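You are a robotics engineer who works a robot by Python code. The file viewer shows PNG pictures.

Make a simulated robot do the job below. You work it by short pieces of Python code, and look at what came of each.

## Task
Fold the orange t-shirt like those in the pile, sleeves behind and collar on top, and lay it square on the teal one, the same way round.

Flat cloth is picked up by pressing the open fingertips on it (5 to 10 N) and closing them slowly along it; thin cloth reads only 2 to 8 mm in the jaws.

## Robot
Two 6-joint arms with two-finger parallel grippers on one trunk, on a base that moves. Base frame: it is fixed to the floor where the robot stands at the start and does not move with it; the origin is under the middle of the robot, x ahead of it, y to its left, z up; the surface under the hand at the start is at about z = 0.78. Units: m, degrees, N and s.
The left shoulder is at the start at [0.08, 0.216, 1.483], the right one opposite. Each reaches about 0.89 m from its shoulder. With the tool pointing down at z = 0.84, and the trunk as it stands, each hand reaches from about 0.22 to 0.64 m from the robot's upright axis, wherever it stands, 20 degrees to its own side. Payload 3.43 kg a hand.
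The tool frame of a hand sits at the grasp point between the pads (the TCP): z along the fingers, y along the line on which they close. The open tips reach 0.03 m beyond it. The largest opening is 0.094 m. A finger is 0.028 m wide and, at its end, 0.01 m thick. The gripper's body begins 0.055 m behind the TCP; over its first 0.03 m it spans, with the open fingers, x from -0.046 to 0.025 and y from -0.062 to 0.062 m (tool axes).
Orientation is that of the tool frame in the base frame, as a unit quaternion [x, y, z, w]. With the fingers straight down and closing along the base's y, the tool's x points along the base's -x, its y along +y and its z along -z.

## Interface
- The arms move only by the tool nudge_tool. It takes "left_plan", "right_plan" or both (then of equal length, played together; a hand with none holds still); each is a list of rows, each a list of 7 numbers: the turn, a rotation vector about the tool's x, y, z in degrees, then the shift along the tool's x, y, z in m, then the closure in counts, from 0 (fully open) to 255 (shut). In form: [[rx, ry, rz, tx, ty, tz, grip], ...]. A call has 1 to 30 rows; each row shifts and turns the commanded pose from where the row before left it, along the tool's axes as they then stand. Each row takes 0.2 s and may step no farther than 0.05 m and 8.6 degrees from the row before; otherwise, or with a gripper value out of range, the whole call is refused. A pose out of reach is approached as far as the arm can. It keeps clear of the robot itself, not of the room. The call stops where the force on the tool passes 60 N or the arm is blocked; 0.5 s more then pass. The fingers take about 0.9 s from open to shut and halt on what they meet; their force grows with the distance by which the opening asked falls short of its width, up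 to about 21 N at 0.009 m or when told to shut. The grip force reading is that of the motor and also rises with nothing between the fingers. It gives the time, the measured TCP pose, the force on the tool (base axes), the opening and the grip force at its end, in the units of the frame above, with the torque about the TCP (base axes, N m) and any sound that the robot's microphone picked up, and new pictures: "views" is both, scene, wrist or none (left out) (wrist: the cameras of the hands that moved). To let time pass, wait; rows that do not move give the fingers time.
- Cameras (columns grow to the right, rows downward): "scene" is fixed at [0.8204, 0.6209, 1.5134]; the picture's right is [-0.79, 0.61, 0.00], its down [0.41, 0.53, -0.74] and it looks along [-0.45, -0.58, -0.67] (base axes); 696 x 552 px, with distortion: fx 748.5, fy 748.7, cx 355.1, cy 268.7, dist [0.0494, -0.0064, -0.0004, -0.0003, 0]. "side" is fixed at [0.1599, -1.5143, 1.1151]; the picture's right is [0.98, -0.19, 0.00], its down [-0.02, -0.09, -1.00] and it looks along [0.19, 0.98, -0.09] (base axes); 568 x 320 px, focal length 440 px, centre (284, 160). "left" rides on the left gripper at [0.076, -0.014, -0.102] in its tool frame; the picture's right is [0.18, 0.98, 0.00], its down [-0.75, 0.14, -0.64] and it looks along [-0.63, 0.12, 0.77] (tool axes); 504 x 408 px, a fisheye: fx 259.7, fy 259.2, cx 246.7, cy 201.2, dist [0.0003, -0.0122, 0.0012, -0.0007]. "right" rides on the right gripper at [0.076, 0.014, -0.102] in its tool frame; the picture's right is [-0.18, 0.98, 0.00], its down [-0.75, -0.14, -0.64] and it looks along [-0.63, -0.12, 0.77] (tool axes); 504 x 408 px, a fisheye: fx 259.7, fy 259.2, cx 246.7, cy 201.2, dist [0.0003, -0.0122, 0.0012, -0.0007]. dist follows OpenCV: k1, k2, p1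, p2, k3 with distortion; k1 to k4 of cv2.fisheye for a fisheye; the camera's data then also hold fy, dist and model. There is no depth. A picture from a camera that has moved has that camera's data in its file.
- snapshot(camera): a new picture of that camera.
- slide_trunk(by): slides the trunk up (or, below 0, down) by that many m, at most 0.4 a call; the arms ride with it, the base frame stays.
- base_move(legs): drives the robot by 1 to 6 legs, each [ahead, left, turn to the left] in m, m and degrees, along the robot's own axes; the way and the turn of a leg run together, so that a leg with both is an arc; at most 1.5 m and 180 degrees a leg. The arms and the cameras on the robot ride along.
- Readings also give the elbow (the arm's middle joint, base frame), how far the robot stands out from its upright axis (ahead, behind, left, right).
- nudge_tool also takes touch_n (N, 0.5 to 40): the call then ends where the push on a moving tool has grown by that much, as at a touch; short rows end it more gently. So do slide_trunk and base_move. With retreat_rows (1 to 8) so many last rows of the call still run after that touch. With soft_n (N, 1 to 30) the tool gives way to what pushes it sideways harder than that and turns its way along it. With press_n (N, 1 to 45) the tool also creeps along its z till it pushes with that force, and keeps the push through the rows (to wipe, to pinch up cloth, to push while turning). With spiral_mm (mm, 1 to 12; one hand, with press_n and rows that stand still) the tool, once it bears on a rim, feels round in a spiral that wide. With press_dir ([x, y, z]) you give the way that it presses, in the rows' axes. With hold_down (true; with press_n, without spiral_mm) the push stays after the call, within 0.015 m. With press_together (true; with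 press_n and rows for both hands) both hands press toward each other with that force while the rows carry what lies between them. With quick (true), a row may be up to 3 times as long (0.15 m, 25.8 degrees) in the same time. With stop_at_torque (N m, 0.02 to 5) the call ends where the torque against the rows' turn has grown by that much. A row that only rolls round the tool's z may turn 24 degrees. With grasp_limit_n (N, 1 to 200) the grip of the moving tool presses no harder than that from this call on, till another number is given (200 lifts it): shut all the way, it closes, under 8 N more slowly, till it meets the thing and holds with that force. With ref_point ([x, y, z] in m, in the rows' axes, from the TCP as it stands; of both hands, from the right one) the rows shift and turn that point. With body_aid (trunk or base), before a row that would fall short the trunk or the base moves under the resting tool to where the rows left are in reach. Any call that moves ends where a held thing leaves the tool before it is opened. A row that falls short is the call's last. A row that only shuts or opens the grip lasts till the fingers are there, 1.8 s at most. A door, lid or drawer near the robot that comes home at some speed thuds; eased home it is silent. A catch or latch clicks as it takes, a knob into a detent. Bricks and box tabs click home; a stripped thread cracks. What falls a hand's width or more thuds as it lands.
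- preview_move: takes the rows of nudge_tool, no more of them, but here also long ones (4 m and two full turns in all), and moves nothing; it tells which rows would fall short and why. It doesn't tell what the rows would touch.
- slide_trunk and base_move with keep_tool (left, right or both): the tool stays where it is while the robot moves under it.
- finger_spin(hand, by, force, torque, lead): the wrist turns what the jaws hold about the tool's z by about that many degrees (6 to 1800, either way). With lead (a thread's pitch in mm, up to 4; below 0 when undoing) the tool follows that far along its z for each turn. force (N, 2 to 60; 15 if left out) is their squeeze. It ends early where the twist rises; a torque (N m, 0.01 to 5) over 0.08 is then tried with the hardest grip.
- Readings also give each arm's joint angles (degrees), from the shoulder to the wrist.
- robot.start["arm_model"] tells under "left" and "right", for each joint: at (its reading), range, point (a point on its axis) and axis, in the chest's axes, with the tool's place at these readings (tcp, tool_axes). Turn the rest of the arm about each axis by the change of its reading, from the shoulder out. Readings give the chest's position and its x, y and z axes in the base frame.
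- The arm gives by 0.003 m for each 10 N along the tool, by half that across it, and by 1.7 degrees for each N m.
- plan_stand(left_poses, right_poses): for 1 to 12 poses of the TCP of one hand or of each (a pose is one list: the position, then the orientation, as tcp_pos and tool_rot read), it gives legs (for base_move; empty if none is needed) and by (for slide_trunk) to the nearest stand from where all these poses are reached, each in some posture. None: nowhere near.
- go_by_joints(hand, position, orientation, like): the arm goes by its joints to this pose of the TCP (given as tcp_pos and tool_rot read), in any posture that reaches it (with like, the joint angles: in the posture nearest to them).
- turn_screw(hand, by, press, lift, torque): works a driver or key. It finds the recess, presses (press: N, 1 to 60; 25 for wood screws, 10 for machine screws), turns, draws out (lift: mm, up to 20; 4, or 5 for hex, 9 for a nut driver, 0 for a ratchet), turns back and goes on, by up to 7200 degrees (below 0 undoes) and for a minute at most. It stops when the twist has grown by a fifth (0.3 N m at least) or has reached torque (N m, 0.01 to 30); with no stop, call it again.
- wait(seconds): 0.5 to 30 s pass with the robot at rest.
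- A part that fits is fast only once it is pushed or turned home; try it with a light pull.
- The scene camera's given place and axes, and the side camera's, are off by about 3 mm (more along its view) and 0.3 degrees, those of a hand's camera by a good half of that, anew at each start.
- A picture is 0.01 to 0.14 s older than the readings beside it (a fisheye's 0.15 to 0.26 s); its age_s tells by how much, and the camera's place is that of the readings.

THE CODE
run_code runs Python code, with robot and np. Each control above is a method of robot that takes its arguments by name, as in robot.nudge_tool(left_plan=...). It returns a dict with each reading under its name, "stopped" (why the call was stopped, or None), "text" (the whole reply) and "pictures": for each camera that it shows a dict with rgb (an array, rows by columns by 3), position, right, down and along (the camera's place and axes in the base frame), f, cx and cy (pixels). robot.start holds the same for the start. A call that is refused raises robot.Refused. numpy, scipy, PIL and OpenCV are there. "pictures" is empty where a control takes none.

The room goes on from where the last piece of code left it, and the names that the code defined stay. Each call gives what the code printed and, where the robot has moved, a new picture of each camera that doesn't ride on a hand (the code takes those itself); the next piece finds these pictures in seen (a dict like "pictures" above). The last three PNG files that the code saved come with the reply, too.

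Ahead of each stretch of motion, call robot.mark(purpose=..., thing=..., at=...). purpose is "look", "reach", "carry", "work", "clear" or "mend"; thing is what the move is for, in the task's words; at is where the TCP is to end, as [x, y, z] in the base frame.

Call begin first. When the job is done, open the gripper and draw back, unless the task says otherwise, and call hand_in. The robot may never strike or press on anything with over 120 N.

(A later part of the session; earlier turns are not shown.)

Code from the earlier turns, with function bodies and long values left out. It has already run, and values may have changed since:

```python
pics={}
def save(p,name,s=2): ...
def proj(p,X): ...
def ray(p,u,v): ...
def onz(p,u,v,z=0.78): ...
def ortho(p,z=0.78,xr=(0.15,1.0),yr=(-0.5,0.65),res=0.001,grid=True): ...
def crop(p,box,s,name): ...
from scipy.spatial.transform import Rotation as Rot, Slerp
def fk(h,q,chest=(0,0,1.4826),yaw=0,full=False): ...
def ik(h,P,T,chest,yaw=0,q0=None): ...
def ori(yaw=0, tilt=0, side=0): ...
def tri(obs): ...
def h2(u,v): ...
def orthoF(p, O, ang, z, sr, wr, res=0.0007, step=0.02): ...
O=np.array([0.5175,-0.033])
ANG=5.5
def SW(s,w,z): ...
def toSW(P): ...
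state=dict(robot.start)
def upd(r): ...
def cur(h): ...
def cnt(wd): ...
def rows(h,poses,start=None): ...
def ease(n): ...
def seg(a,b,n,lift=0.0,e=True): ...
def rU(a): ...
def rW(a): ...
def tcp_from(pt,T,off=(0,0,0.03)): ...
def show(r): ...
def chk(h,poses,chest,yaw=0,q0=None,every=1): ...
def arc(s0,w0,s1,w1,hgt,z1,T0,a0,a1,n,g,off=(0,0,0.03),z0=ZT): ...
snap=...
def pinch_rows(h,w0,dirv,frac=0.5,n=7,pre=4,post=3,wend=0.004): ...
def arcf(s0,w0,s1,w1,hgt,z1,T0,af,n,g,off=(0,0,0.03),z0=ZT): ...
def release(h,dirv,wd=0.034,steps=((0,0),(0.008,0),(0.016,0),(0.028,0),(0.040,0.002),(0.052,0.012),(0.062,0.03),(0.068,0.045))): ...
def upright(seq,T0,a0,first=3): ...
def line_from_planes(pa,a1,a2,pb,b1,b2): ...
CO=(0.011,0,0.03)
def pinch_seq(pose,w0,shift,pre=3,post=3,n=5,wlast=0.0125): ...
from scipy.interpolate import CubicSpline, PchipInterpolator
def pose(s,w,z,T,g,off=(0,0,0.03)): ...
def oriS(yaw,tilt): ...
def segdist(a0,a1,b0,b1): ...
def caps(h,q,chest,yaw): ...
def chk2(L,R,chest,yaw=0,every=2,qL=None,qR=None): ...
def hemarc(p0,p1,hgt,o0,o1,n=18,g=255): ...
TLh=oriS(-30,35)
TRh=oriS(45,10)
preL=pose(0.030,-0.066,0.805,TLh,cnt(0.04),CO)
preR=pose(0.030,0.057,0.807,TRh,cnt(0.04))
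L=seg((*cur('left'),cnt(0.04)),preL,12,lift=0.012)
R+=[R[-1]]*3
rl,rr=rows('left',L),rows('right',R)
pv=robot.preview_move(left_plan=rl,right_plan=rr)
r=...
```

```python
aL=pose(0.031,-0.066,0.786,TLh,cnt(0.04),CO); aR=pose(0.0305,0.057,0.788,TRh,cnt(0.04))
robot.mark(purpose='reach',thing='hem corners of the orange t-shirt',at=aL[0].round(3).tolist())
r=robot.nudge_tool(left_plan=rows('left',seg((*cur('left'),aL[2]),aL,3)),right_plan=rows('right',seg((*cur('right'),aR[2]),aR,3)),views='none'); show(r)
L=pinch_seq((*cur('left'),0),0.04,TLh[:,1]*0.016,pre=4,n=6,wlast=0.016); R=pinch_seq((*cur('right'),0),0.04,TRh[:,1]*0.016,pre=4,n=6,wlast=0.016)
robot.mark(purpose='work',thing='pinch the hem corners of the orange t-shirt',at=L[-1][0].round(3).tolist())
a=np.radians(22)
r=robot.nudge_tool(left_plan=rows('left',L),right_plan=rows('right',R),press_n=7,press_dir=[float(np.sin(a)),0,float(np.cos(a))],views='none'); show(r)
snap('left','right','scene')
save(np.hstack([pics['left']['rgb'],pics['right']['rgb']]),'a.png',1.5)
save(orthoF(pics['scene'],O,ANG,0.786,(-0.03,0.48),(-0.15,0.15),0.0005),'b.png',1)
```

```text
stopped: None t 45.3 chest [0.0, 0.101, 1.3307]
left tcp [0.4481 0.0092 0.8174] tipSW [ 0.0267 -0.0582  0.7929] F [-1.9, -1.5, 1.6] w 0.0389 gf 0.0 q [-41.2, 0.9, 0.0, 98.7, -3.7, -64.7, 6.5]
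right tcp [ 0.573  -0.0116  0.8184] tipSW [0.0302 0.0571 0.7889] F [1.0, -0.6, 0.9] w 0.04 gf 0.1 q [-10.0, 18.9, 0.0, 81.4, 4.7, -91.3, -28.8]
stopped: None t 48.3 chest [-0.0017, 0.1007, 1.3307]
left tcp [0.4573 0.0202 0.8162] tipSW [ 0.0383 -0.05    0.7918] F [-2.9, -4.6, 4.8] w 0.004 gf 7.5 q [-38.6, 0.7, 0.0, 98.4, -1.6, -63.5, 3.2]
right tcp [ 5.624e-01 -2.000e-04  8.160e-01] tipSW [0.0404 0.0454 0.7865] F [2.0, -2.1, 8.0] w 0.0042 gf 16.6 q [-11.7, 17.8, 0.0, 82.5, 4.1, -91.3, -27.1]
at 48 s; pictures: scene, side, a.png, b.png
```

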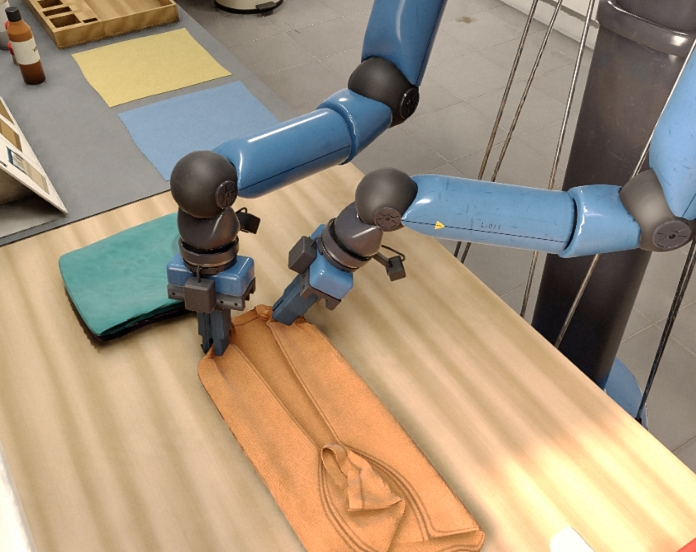

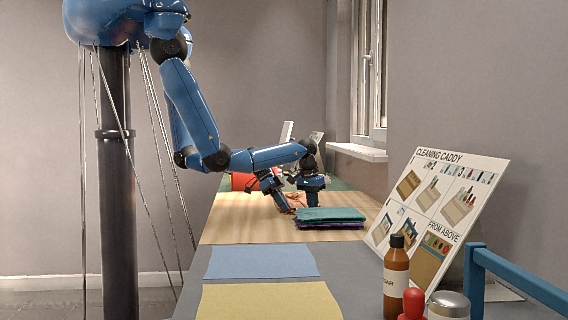

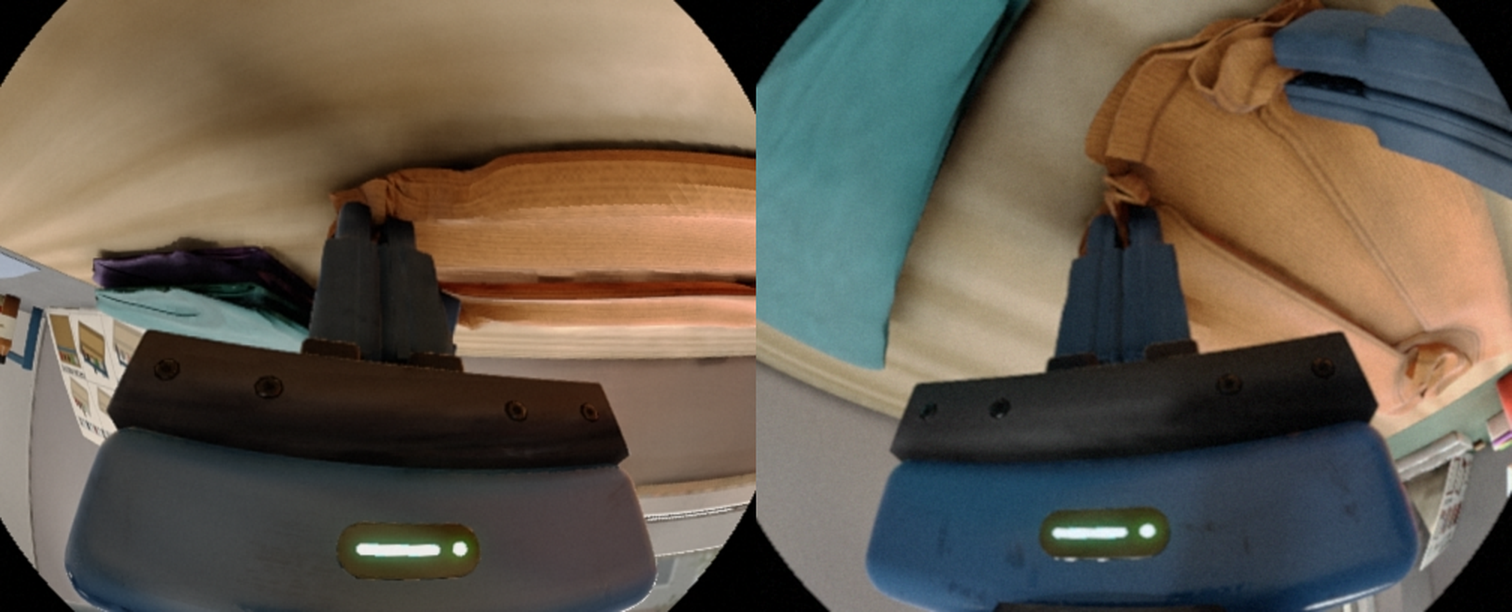

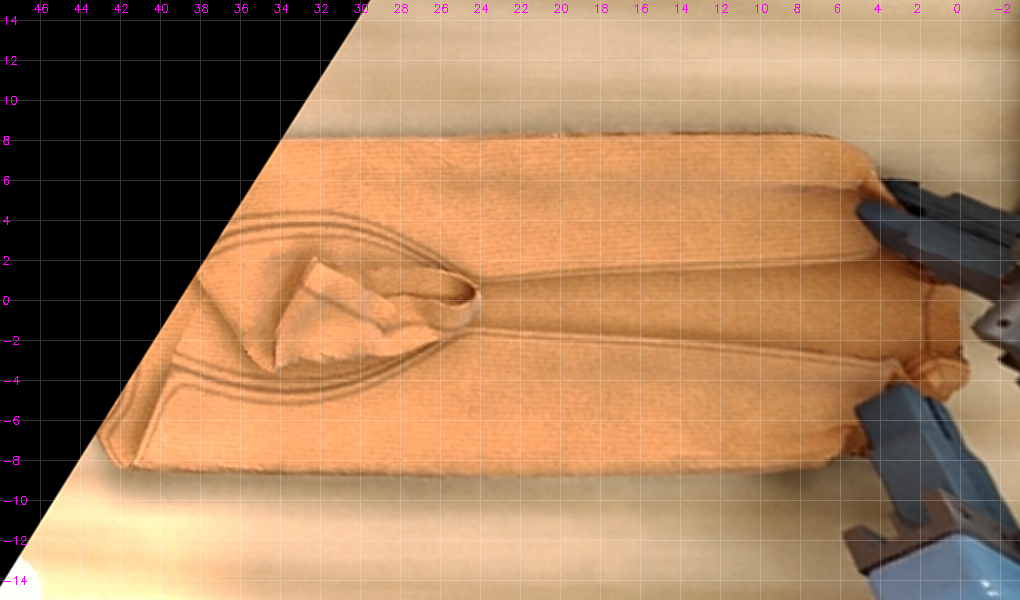

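```python
snap('left','right','scene')
crop(pics['left'],(180,70,380,200),6,'a.png');crop(pics['right'],(170,0,400,190),5,'b.png');crop(pics['scene'],(170,280,350,400),6,'c.png')
print({k:state[k] for k in ('clock','left_tcp_pos','right_tcp_pos','chest position')})
```

```text
{'clock': 48.3, 'left_tcp_pos': [0.4573, 0.0202, 0.8162], 'right_tcp_pos': [0.5624, -0.0002, 0.816], 'chest position': [-0.0017, 0.1007, 1.3307]}
at 48 s; pictures: a.png, b.png, c.png
```

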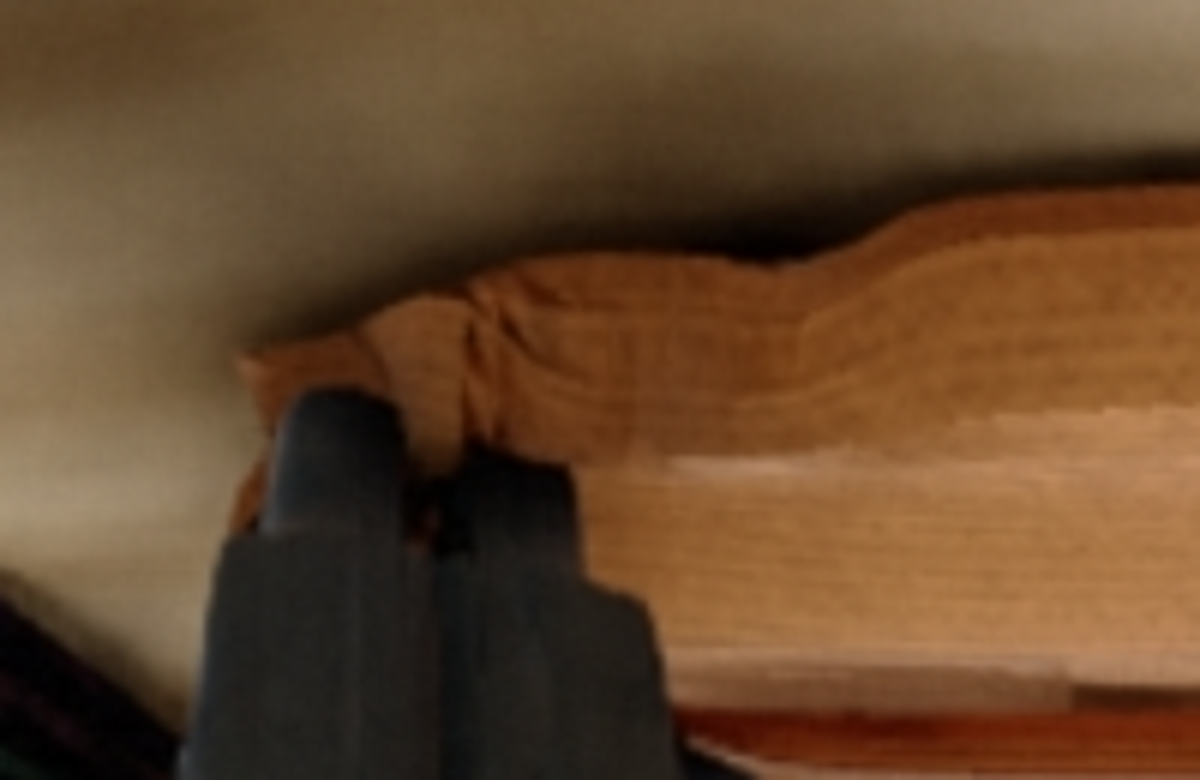

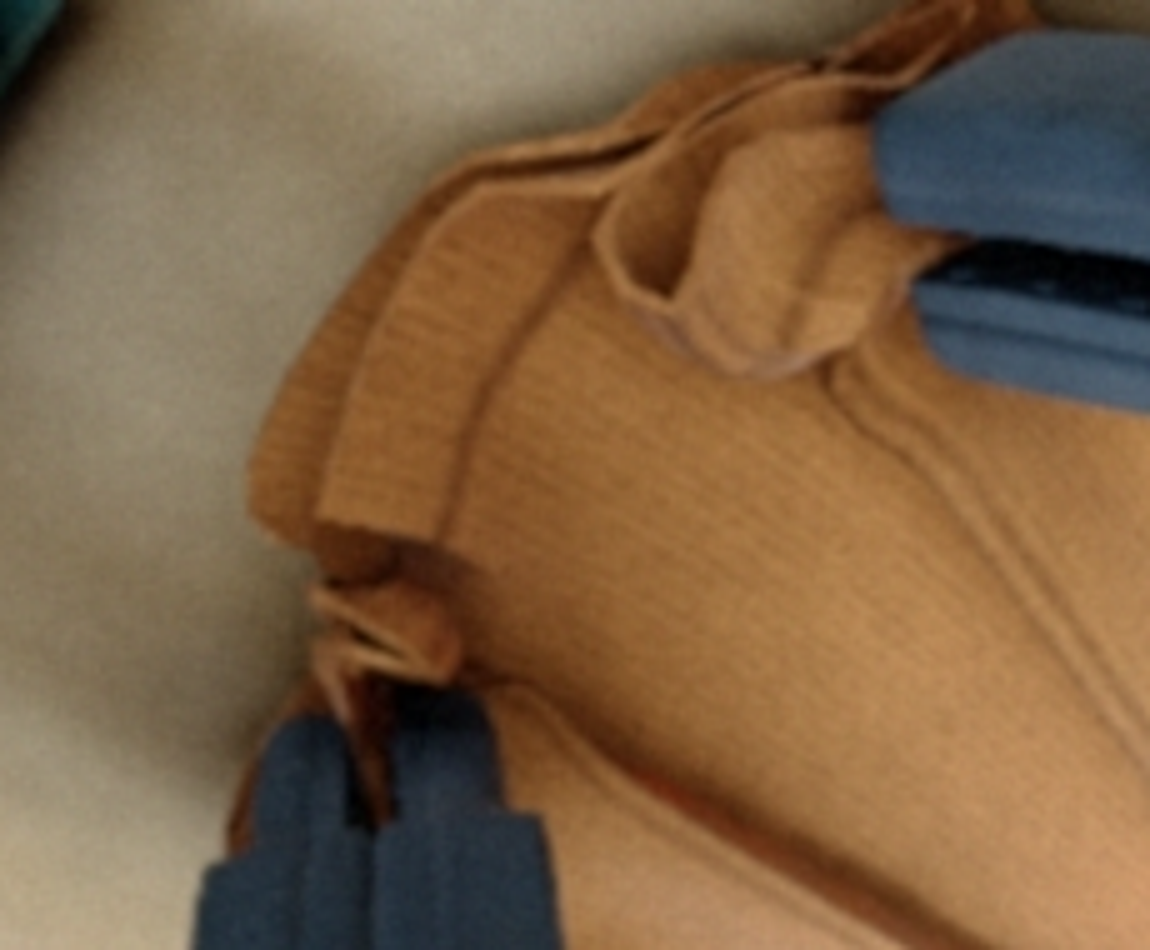

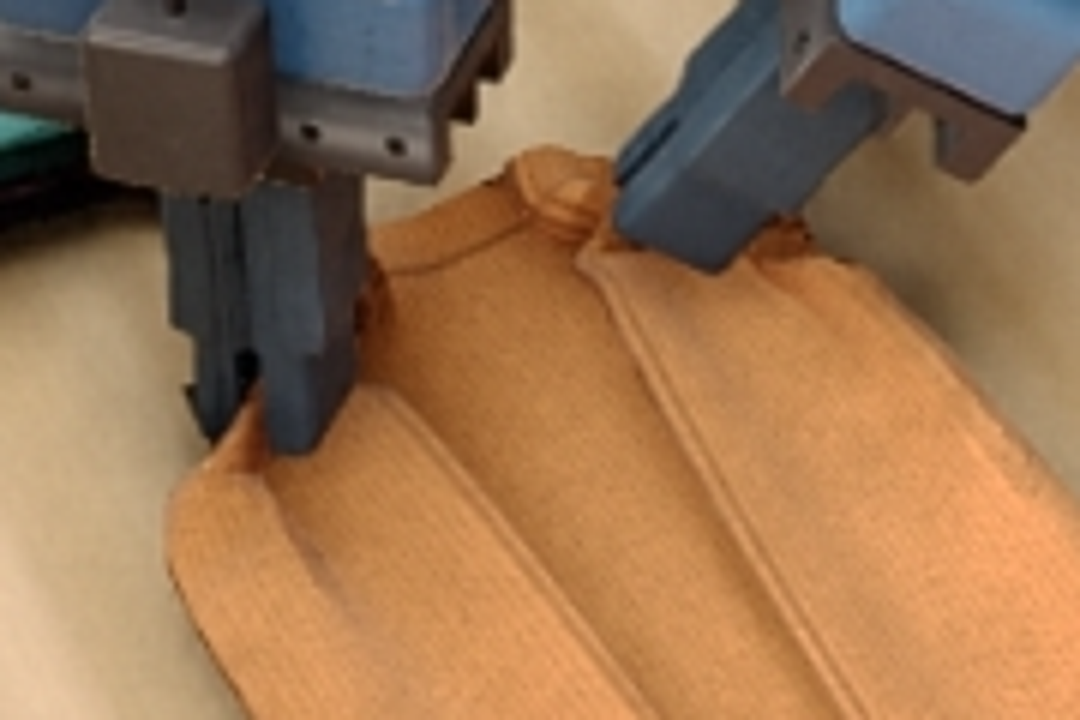

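```python
def corner(h): P,T=cur(h); return toSW(P+T@np.array(CO))
cL,cR=corner('left'),corner('right'); print(cL,cR)
L=seg((*cur('left'),255),pose(cL[0]+0.016,cL[1]-0.003,0.85,TLh,255,CO),5); R=seg((*cur('right'),255),pose(cR[0]+0.016,cR[1]+0.003,0.85,TRh,255,CO),5)
rl,rr=rows('left',L),rows('right',R)
pv=robot.preview_move(left_plan=rl,right_plan=rr); print(pv['text'])
if pv['text'].startswith('every'):
    robot.mark(purpose='work',thing='fold the hem of the orange t-shirt up over its back',at=L[-1][0].round(3).tolist())
    r=robot.nudge_tool(left_plan=rl,right_plan=rr,views='none'); show(r)
    snap('left','right','scene','side')
    save(np.hstack([pics['left']['rgb'],pics['right']['rgb']]),'a.png',1.5)
    crop(pics['scene'],(140,230,420,480),4,'b.png');crop(pics['side'],(240,150,380,240),7,'c.png')
```

```text
[ 0.04275636 -0.05768792  0.7854169 ] [0.03278567 0.03770688 0.78455367]
every row is in reach
stopped: None t 49.8 chest [0.0001, 0.1009, 1.3306]
left tcp [0.4574 0.0369 0.8764] tipSW [ 0.0555 -0.0516  0.8517] F [-2.0, -2.2, -3.8] w 0.0037 gf 7.1 q [-37.1, 0.8, 0.0, 109.6, -1.4, -75.8, 1.6]
right tcp [0.5661 0.0147 0.8769] tipSW [0.056  0.0474 0.8474] F [0.0, 0.5, -1.5] w 0.004 gf 16.4 q [-13.0, 20.3, 0.0, 89.9, 5.0, -101.3, -25.2]
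at 50 s; pictures: scene, side, a.png, b.png, c.png
```

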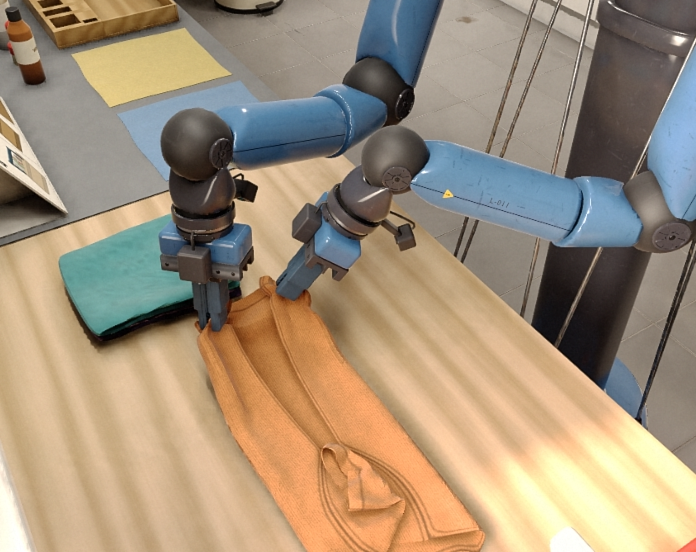

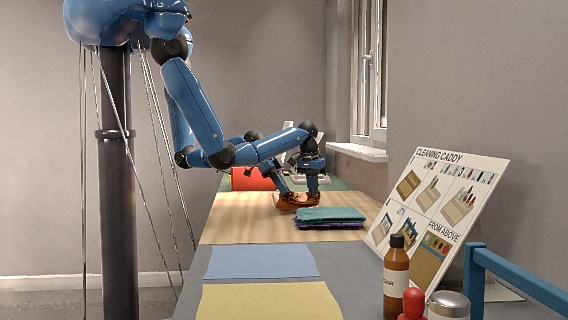

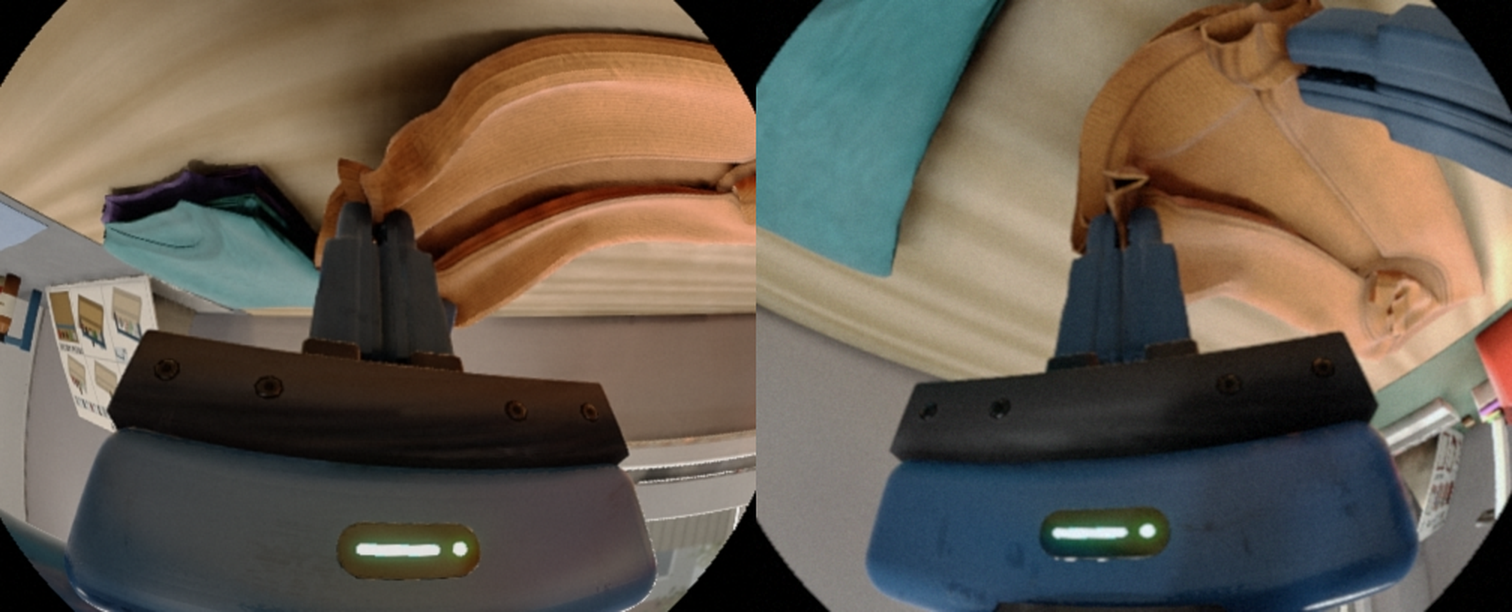

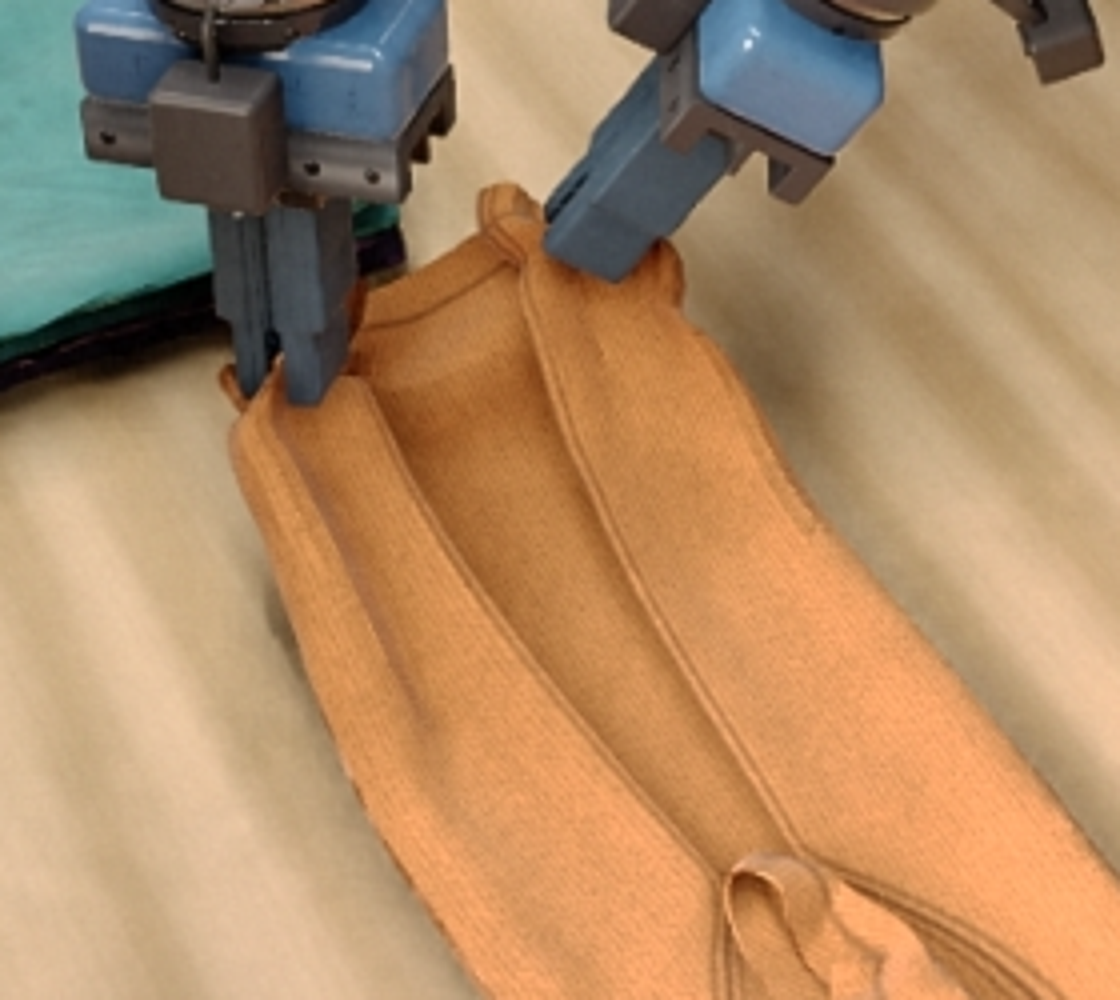

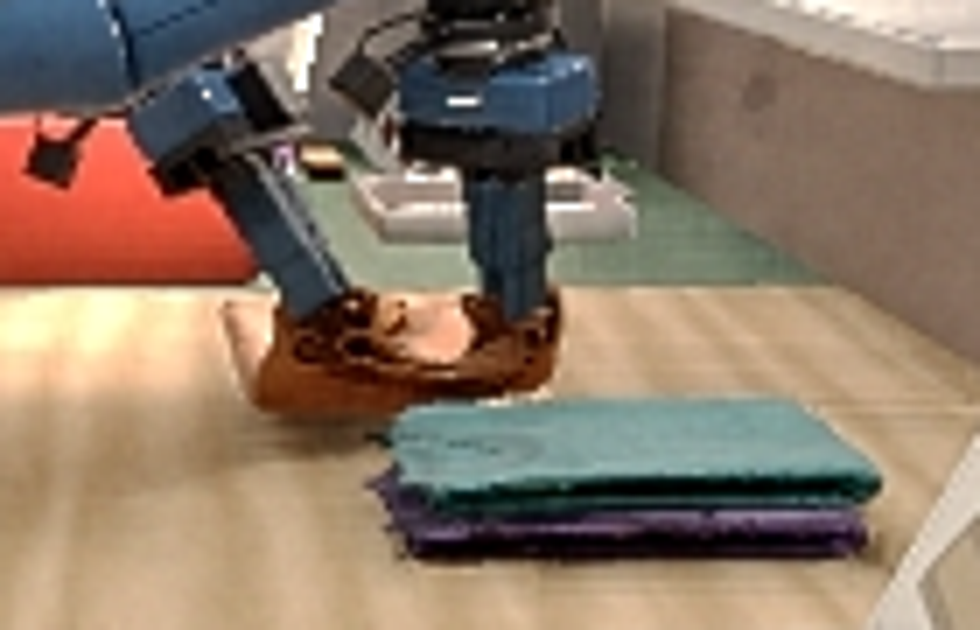

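```python
cL,cR=corner('left'),corner('right')
def tipc(h): P,T=cur(h); return toSW(P+0.03*T[:,2])
tL,tR=tipc('left'),tipc('right')
# key points of the tips: s, z, share of the spread, share of the turn
key=np.array([[0.056,0.850,0,0],[0.090,0.895,0.55,0.1],[0.145,0.927,0.95,0.28],[0.210,0.937,1,0.5],[0.275,0.920,1,0.72],[0.328,0.878,1,0.9],[0.362,0.828,1,1]])
f=CubicSpline(np.linspace(0,1,len(key)),key)
slL=Slerp([0,1],Rot.from_matrix([cur('left')[1],oriS(-38,38)]));slR=Slerp([0,1],Rot.from_matrix([cur('right')[1],oriS(58,24)]))
L=[];R=[]
for x in ease(16):
    s,z,sp,tu=f(x);sp=np.clip(sp,0,1);tu=np.clip(tu,0,1)
    L.append(pose(s,tL[1]+(-0.071-tL[1])*sp,z+0.002,slL(tu).as_matrix(),255));R.append(pose(s,tR[1]+(0.068-tR[1])*sp,z-0.002,slR(tu).as_matrix(),255))
chk2(L,R,state['chest position'],0,every=3)
rl,rr=rows('left',L),rows('right',R)
pv=robot.preview_move(left_plan=rl,right_plan=rr); print(pv['text'])
if pv['text'].startswith('every'):
    robot.mark(purpose='work',thing='fold the hem of the orange t-shirt up over its back',at=L[-1][0].round(3).tolist())
    r=robot.nudge_tool(left_plan=rl,right_plan=rr,views='none'); show(r)
    snap('left','right','scene','side')
    save(np.hstack([pics['left']['rgb'],pics['right']['rgb']]),'a.png',1.5)
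    save(np.hstack([orthoF(pics[c],O,ANG,0.79,(0.16,0.48),(-0.13,0.13),0.0006,0.02) for c in ('scene','right')]),'b.png',1);crop(pics['side'],(240,150,380,240),7,'c.png')
```

```text
0 L [-36   1 112  -1 -78   1] 0 R [ -13   21   90    5 -103  -25] 0 gap 0.036 box body
3 L [-31  -2 122   3 -85  -5] 0 R [ -17   26   90    6 -106  -23] 0 gap 0.044 body fore
6 L [-16  -4 131  13 -93 -18] 0 R [ -23   32   86    6 -104  -19] 0 gap 0.065 box body
9 L [  4  -6 129  25 -95 -37] 0 R [-31  37  74   6 -92 -17] 0 gap 0.063 box body
12 L [ 17  -6 119  32 -91 -53] 0 R [-35  41  55   7 -75 -17] 0 gap 0.062 box body
15 L [ 22  -5 111  34 -88 -61] 0 R [-37  47  38   7 -61 -18] 0 gap 0.062 box body
every row is in reach
stopped: None t 53.7 chest [0.0004, 0.1013, 1.3306]
left tcp [0.4686 0.3474 0.8537] tipSW [ 0.3625 -0.0707  0.83  ] F [-1.8, -1.8, 1.2] w 0.0037 gf 7.2 q [21.7, -5.2, 0.0, 110.8, 33.9, -88.1, -60.6]
right tcp [0.6126 0.3125 0.8523] tipSW [0.3632 0.0679 0.8248] F [-0.4, -1.5, -0.6] w 0.004 gf 16.2 q [-36.9, 47.3, 0.0, 36.4, 7.2, -60.9, -17.7]
at 54 s; pictures: scene, side, a.png, b.png, c.png
```

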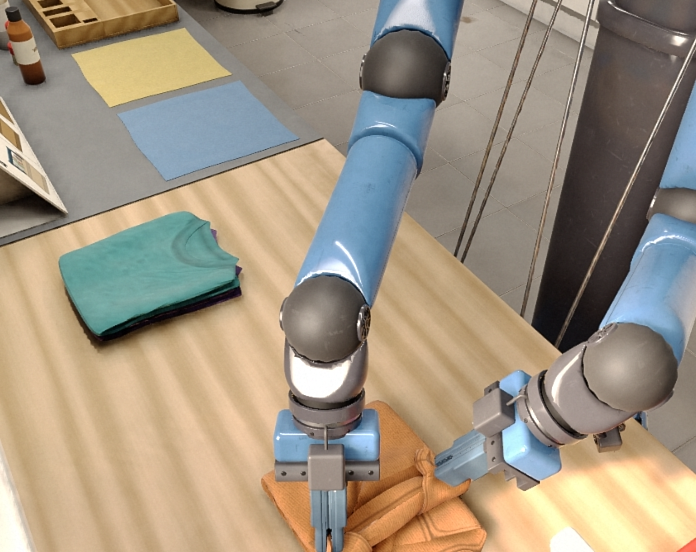

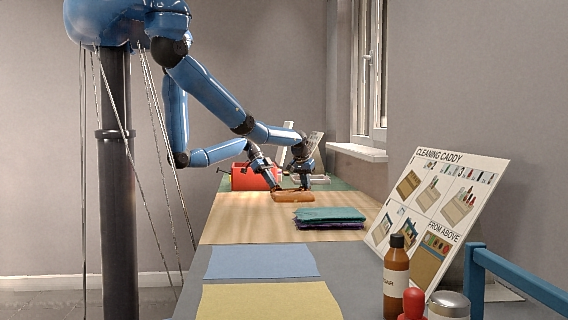

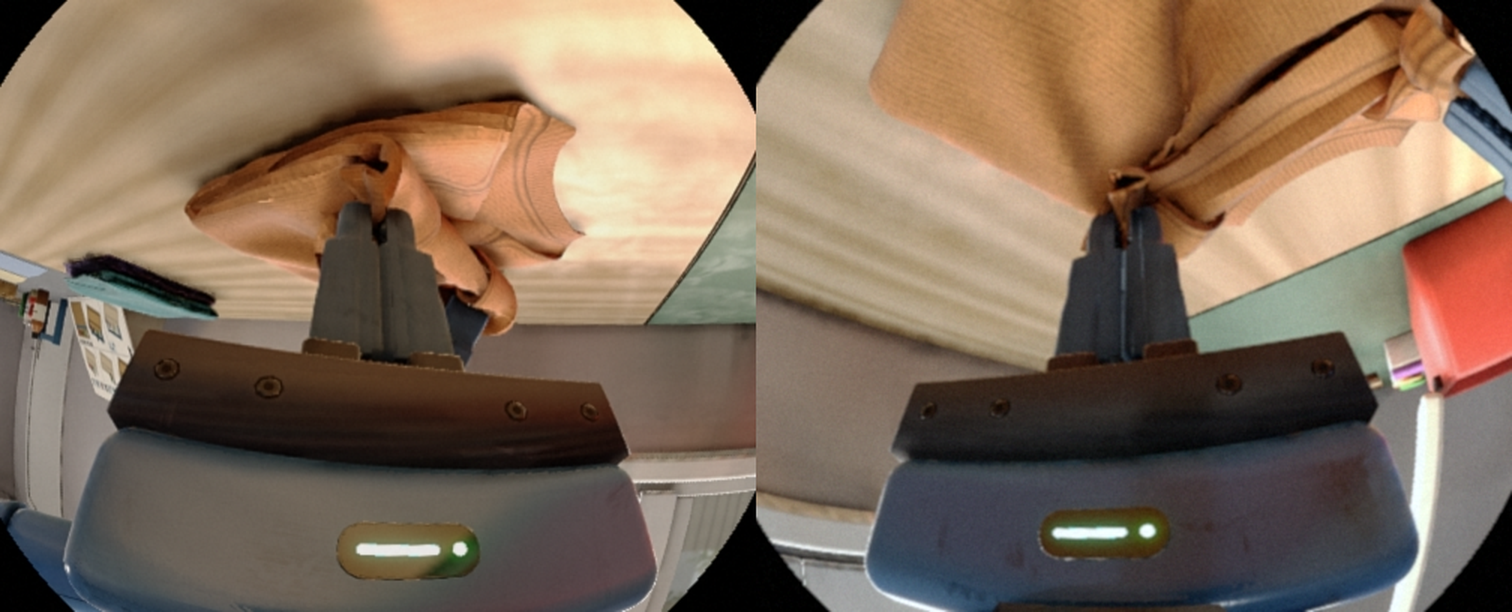

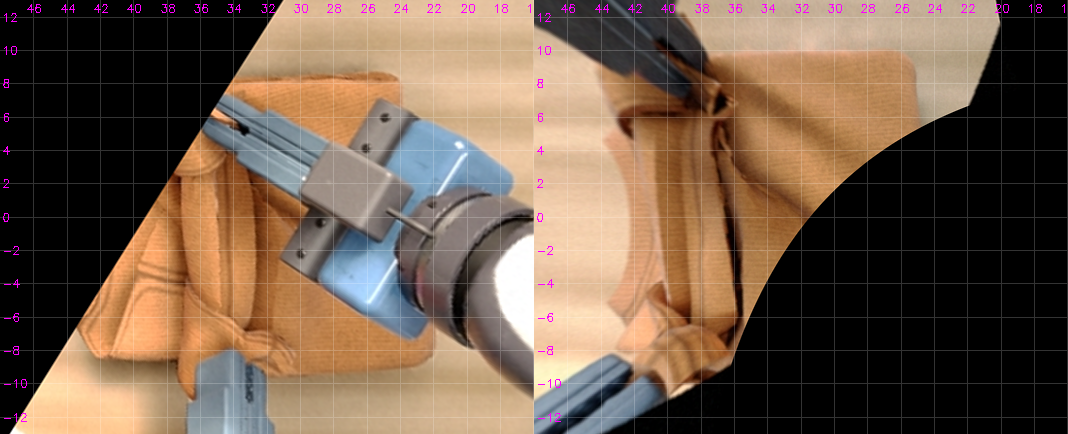

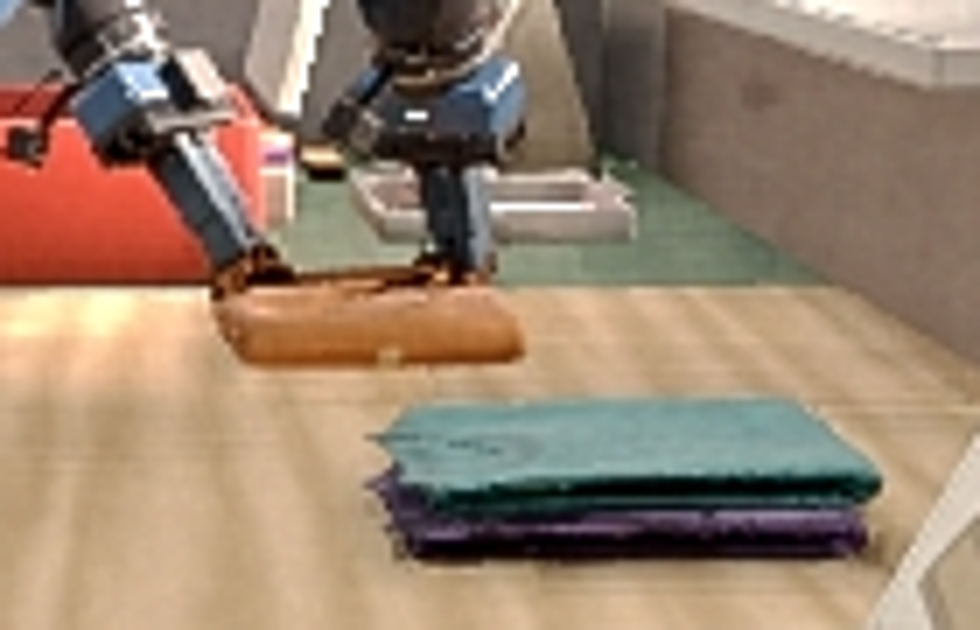

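```python
crop(pics['scene'],(240,380,510,552),5,'a.png')
print('near',toSW(tri([(pics['scene'],(379,402)),(pics['left'],(124.5,139))])))
print('far',toSW(tri([(pics['scene'],(262,480)),(pics['right'],(76,59))])))
save(np.vstack([np.hstack([orthoF(pics[c],O,ANG,z,(0.19,0.47),(-0.12,0.12),0.0006,0.02) for c in ('scene','right','left')]) for z in (0.783,0.797)]),'b.png',1)
```

```text
near [ 0.23057098 -0.07912859  0.79778167]
far [0.25353641 0.08502071 0.80166691]
at 54 s; pictures: a.png, b.png
```

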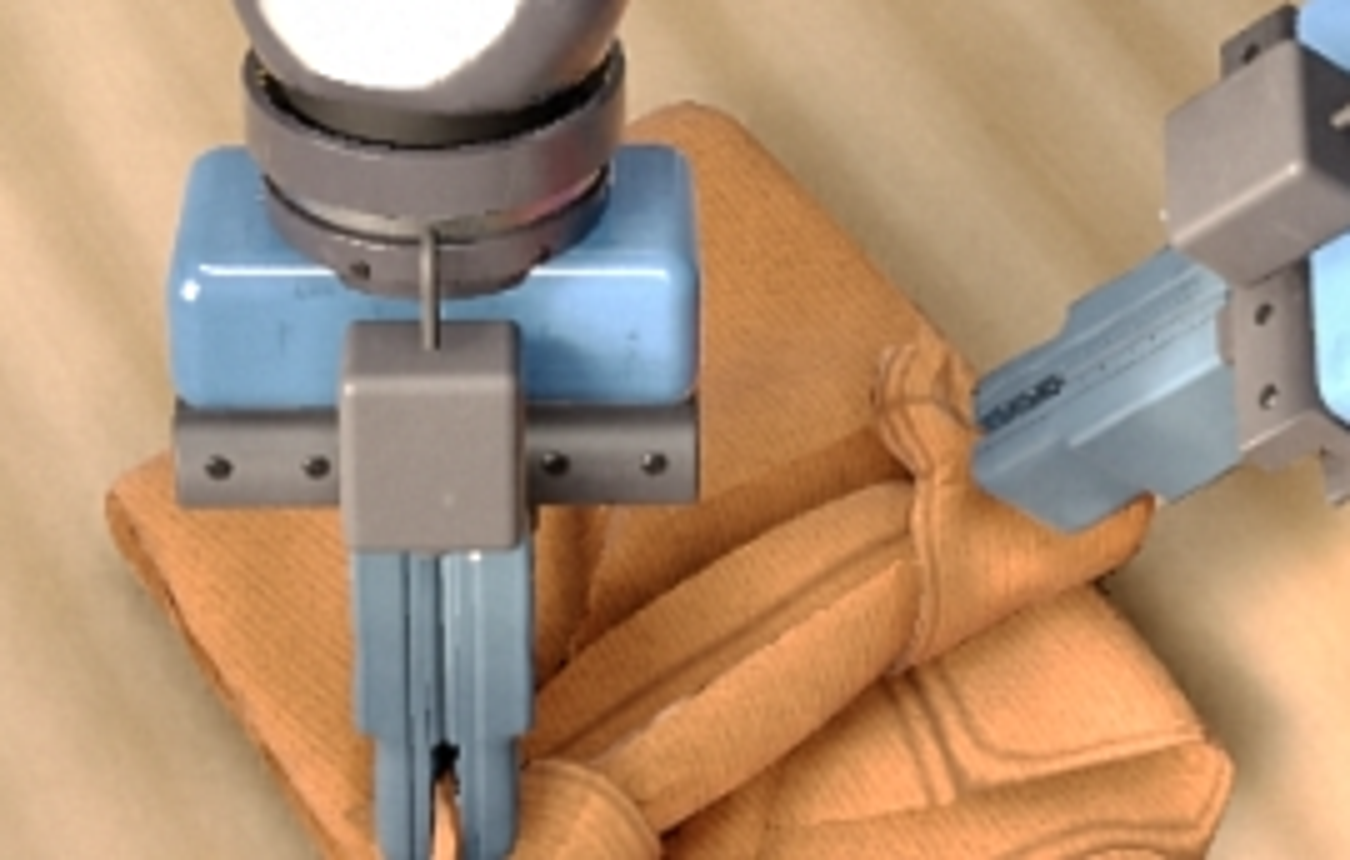

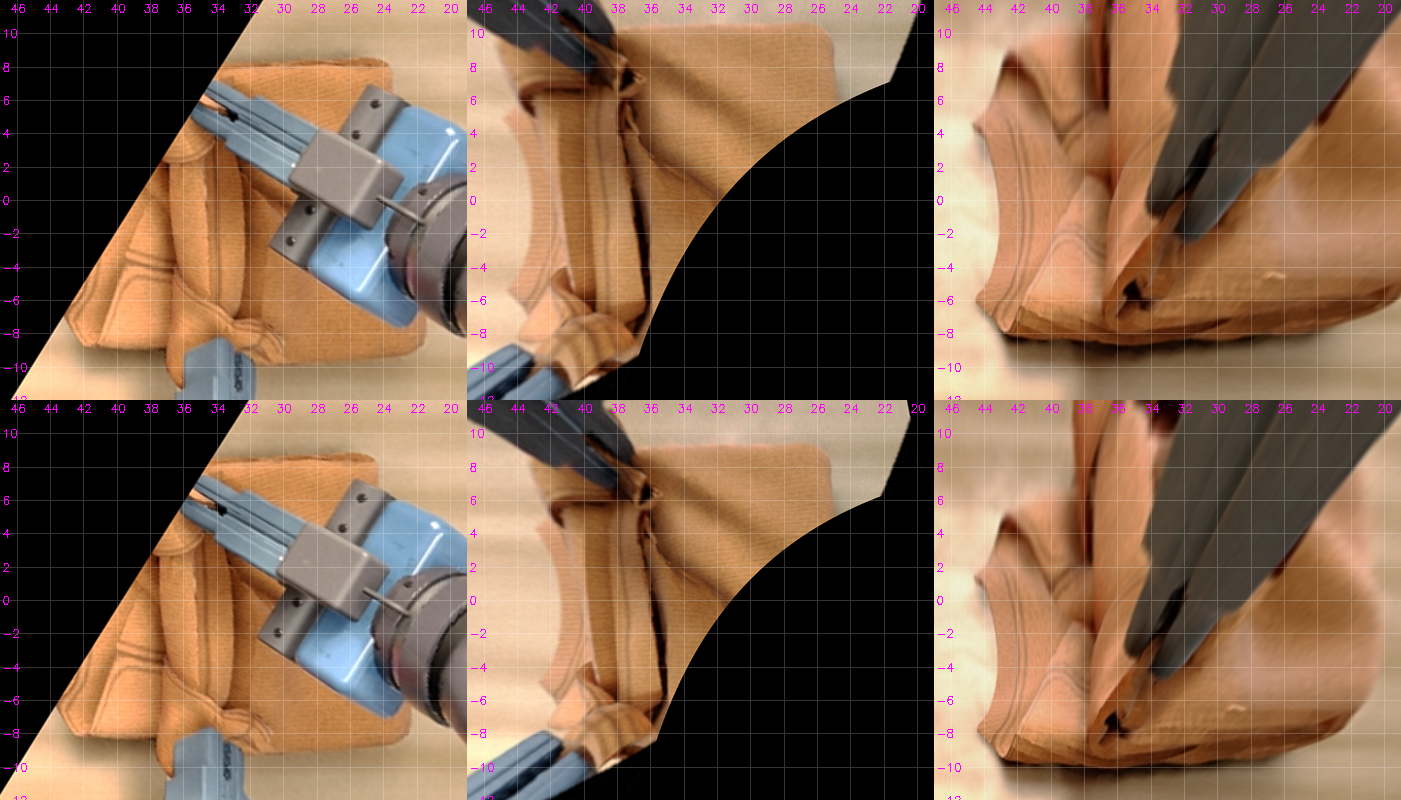

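```python
TLc,TRc=cur('left')[1],cur('right')[1]
g=cnt(0.032)
L=[pose(0.374,-0.070,0.829,TLc,255),pose(0.387,-0.068,0.825,TLc,255),pose(0.396,-0.067,0.820,TLc,255),pose(0.397,-0.067,0.819,TLc,g),pose(0.398,-0.067,0.819,TLc,g),pose(0.399,-0.067,0.820,TLc,g),
   pose(0.402,-0.069,0.828,TLc,g),pose(0.404,-0.074,0.848,TLc,g),pose(0.398,-0.078,0.868,TLc,g),pose(0.388,-0.080,0.878,TLc,g)]
R=[pose(0.363,0.068,0.825,TRc,255),pose(0.363,0.068,0.824,TRc,255),pose(0.363,0.068,0.822,TRc,255),pose(0.364,0.068,0.821,TRc,g),pose(0.365,0.068,0.821,TRc,g),pose(0.366,0.068,0.822,TRc,g),
   pose(0.367,0.068,0.830,TRc,g),pose(0.364,0.068,0.850,TRc,g),pose(0.355,0.068,0.870,TRc,g),pose(0.344,0.068,0.880,TRc,g)]
rl,rr=rows('left',L),rows('right',R)
pv=robot.preview_move(left_plan=rl,right_plan=rr); print(pv['text'])
if pv['text'].startswith('every'):
    robot.mark(purpose='work',thing='square the crease of the orange t-shirt',at=L[2][0].round(3).tolist())
    r=robot.nudge_tool(left_plan=rl[:3],right_plan=rr[:3],views='none'); show(r)
    robot.mark(purpose='clear',thing='hem of the orange t-shirt',at=L[-1][0].round(3).tolist())
    r=robot.nudge_tool(left_plan=rows('left',L[3:]),right_plan=rows('right',R[3:]),views='none'); show(r)
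    snap('left','right','scene','side')
    save(np.hstack([pics['left']['rgb'],pics['right']['rgb']]),'a.png',1.5)
    save(np.hstack([orthoF(pics[c],O,ANG,0.797,(0.16,0.48),(-0.13,0.13),0.0006,0.02) for c in ('scene','right')]),'b.png',1);crop(pics['side'],(240,150,380,240),7,'c.png')
```

```text
every row is in reach
stopped: None t 54.6 chest [0.0002, 0.101, 1.3306]
left tcp [0.4753 0.3795 0.8437] tipSW [ 0.3951 -0.0671  0.82  ] F [-2.1, -3.1, -1.9] w 0.0037 gf 7.0 q [26.4, -2.4, 0.0, 106.0, 35.2, -89.1, -65.5]
right tcp [0.6128 0.311  0.8496] tipSW [0.3618 0.0682 0.8221] F [0.6, -0.6, -0.6] w 0.004 gf 16.4 q [-36.8, 47.3, 0.0, 35.8, 7.3, -60.4, -17.9]
stopped: None t 56.6 chest [0.0004, 0.1015, 1.3306]
left tcp [0.4616 0.3738 0.9018] tipSW [ 0.3881 -0.0802  0.8781] F [0.4, -0.8, -0.3] w 0.0319 gf 0.0 q [26.5, -2.7, 0.0, 117.1, 35.6, -97.9, -59.3]
right tcp [0.6103 0.2939 0.9073] tipSW [0.3444 0.0676 0.8798] F [0.8, -0.5, -1.6] w 0.0319 gf 0.0 q [-35.8, 42.0, 0.0, 56.3, 6.5, -75.5, -17.1]
at 57 s; pictures: scene, side, a.png, b.png, c.png
```

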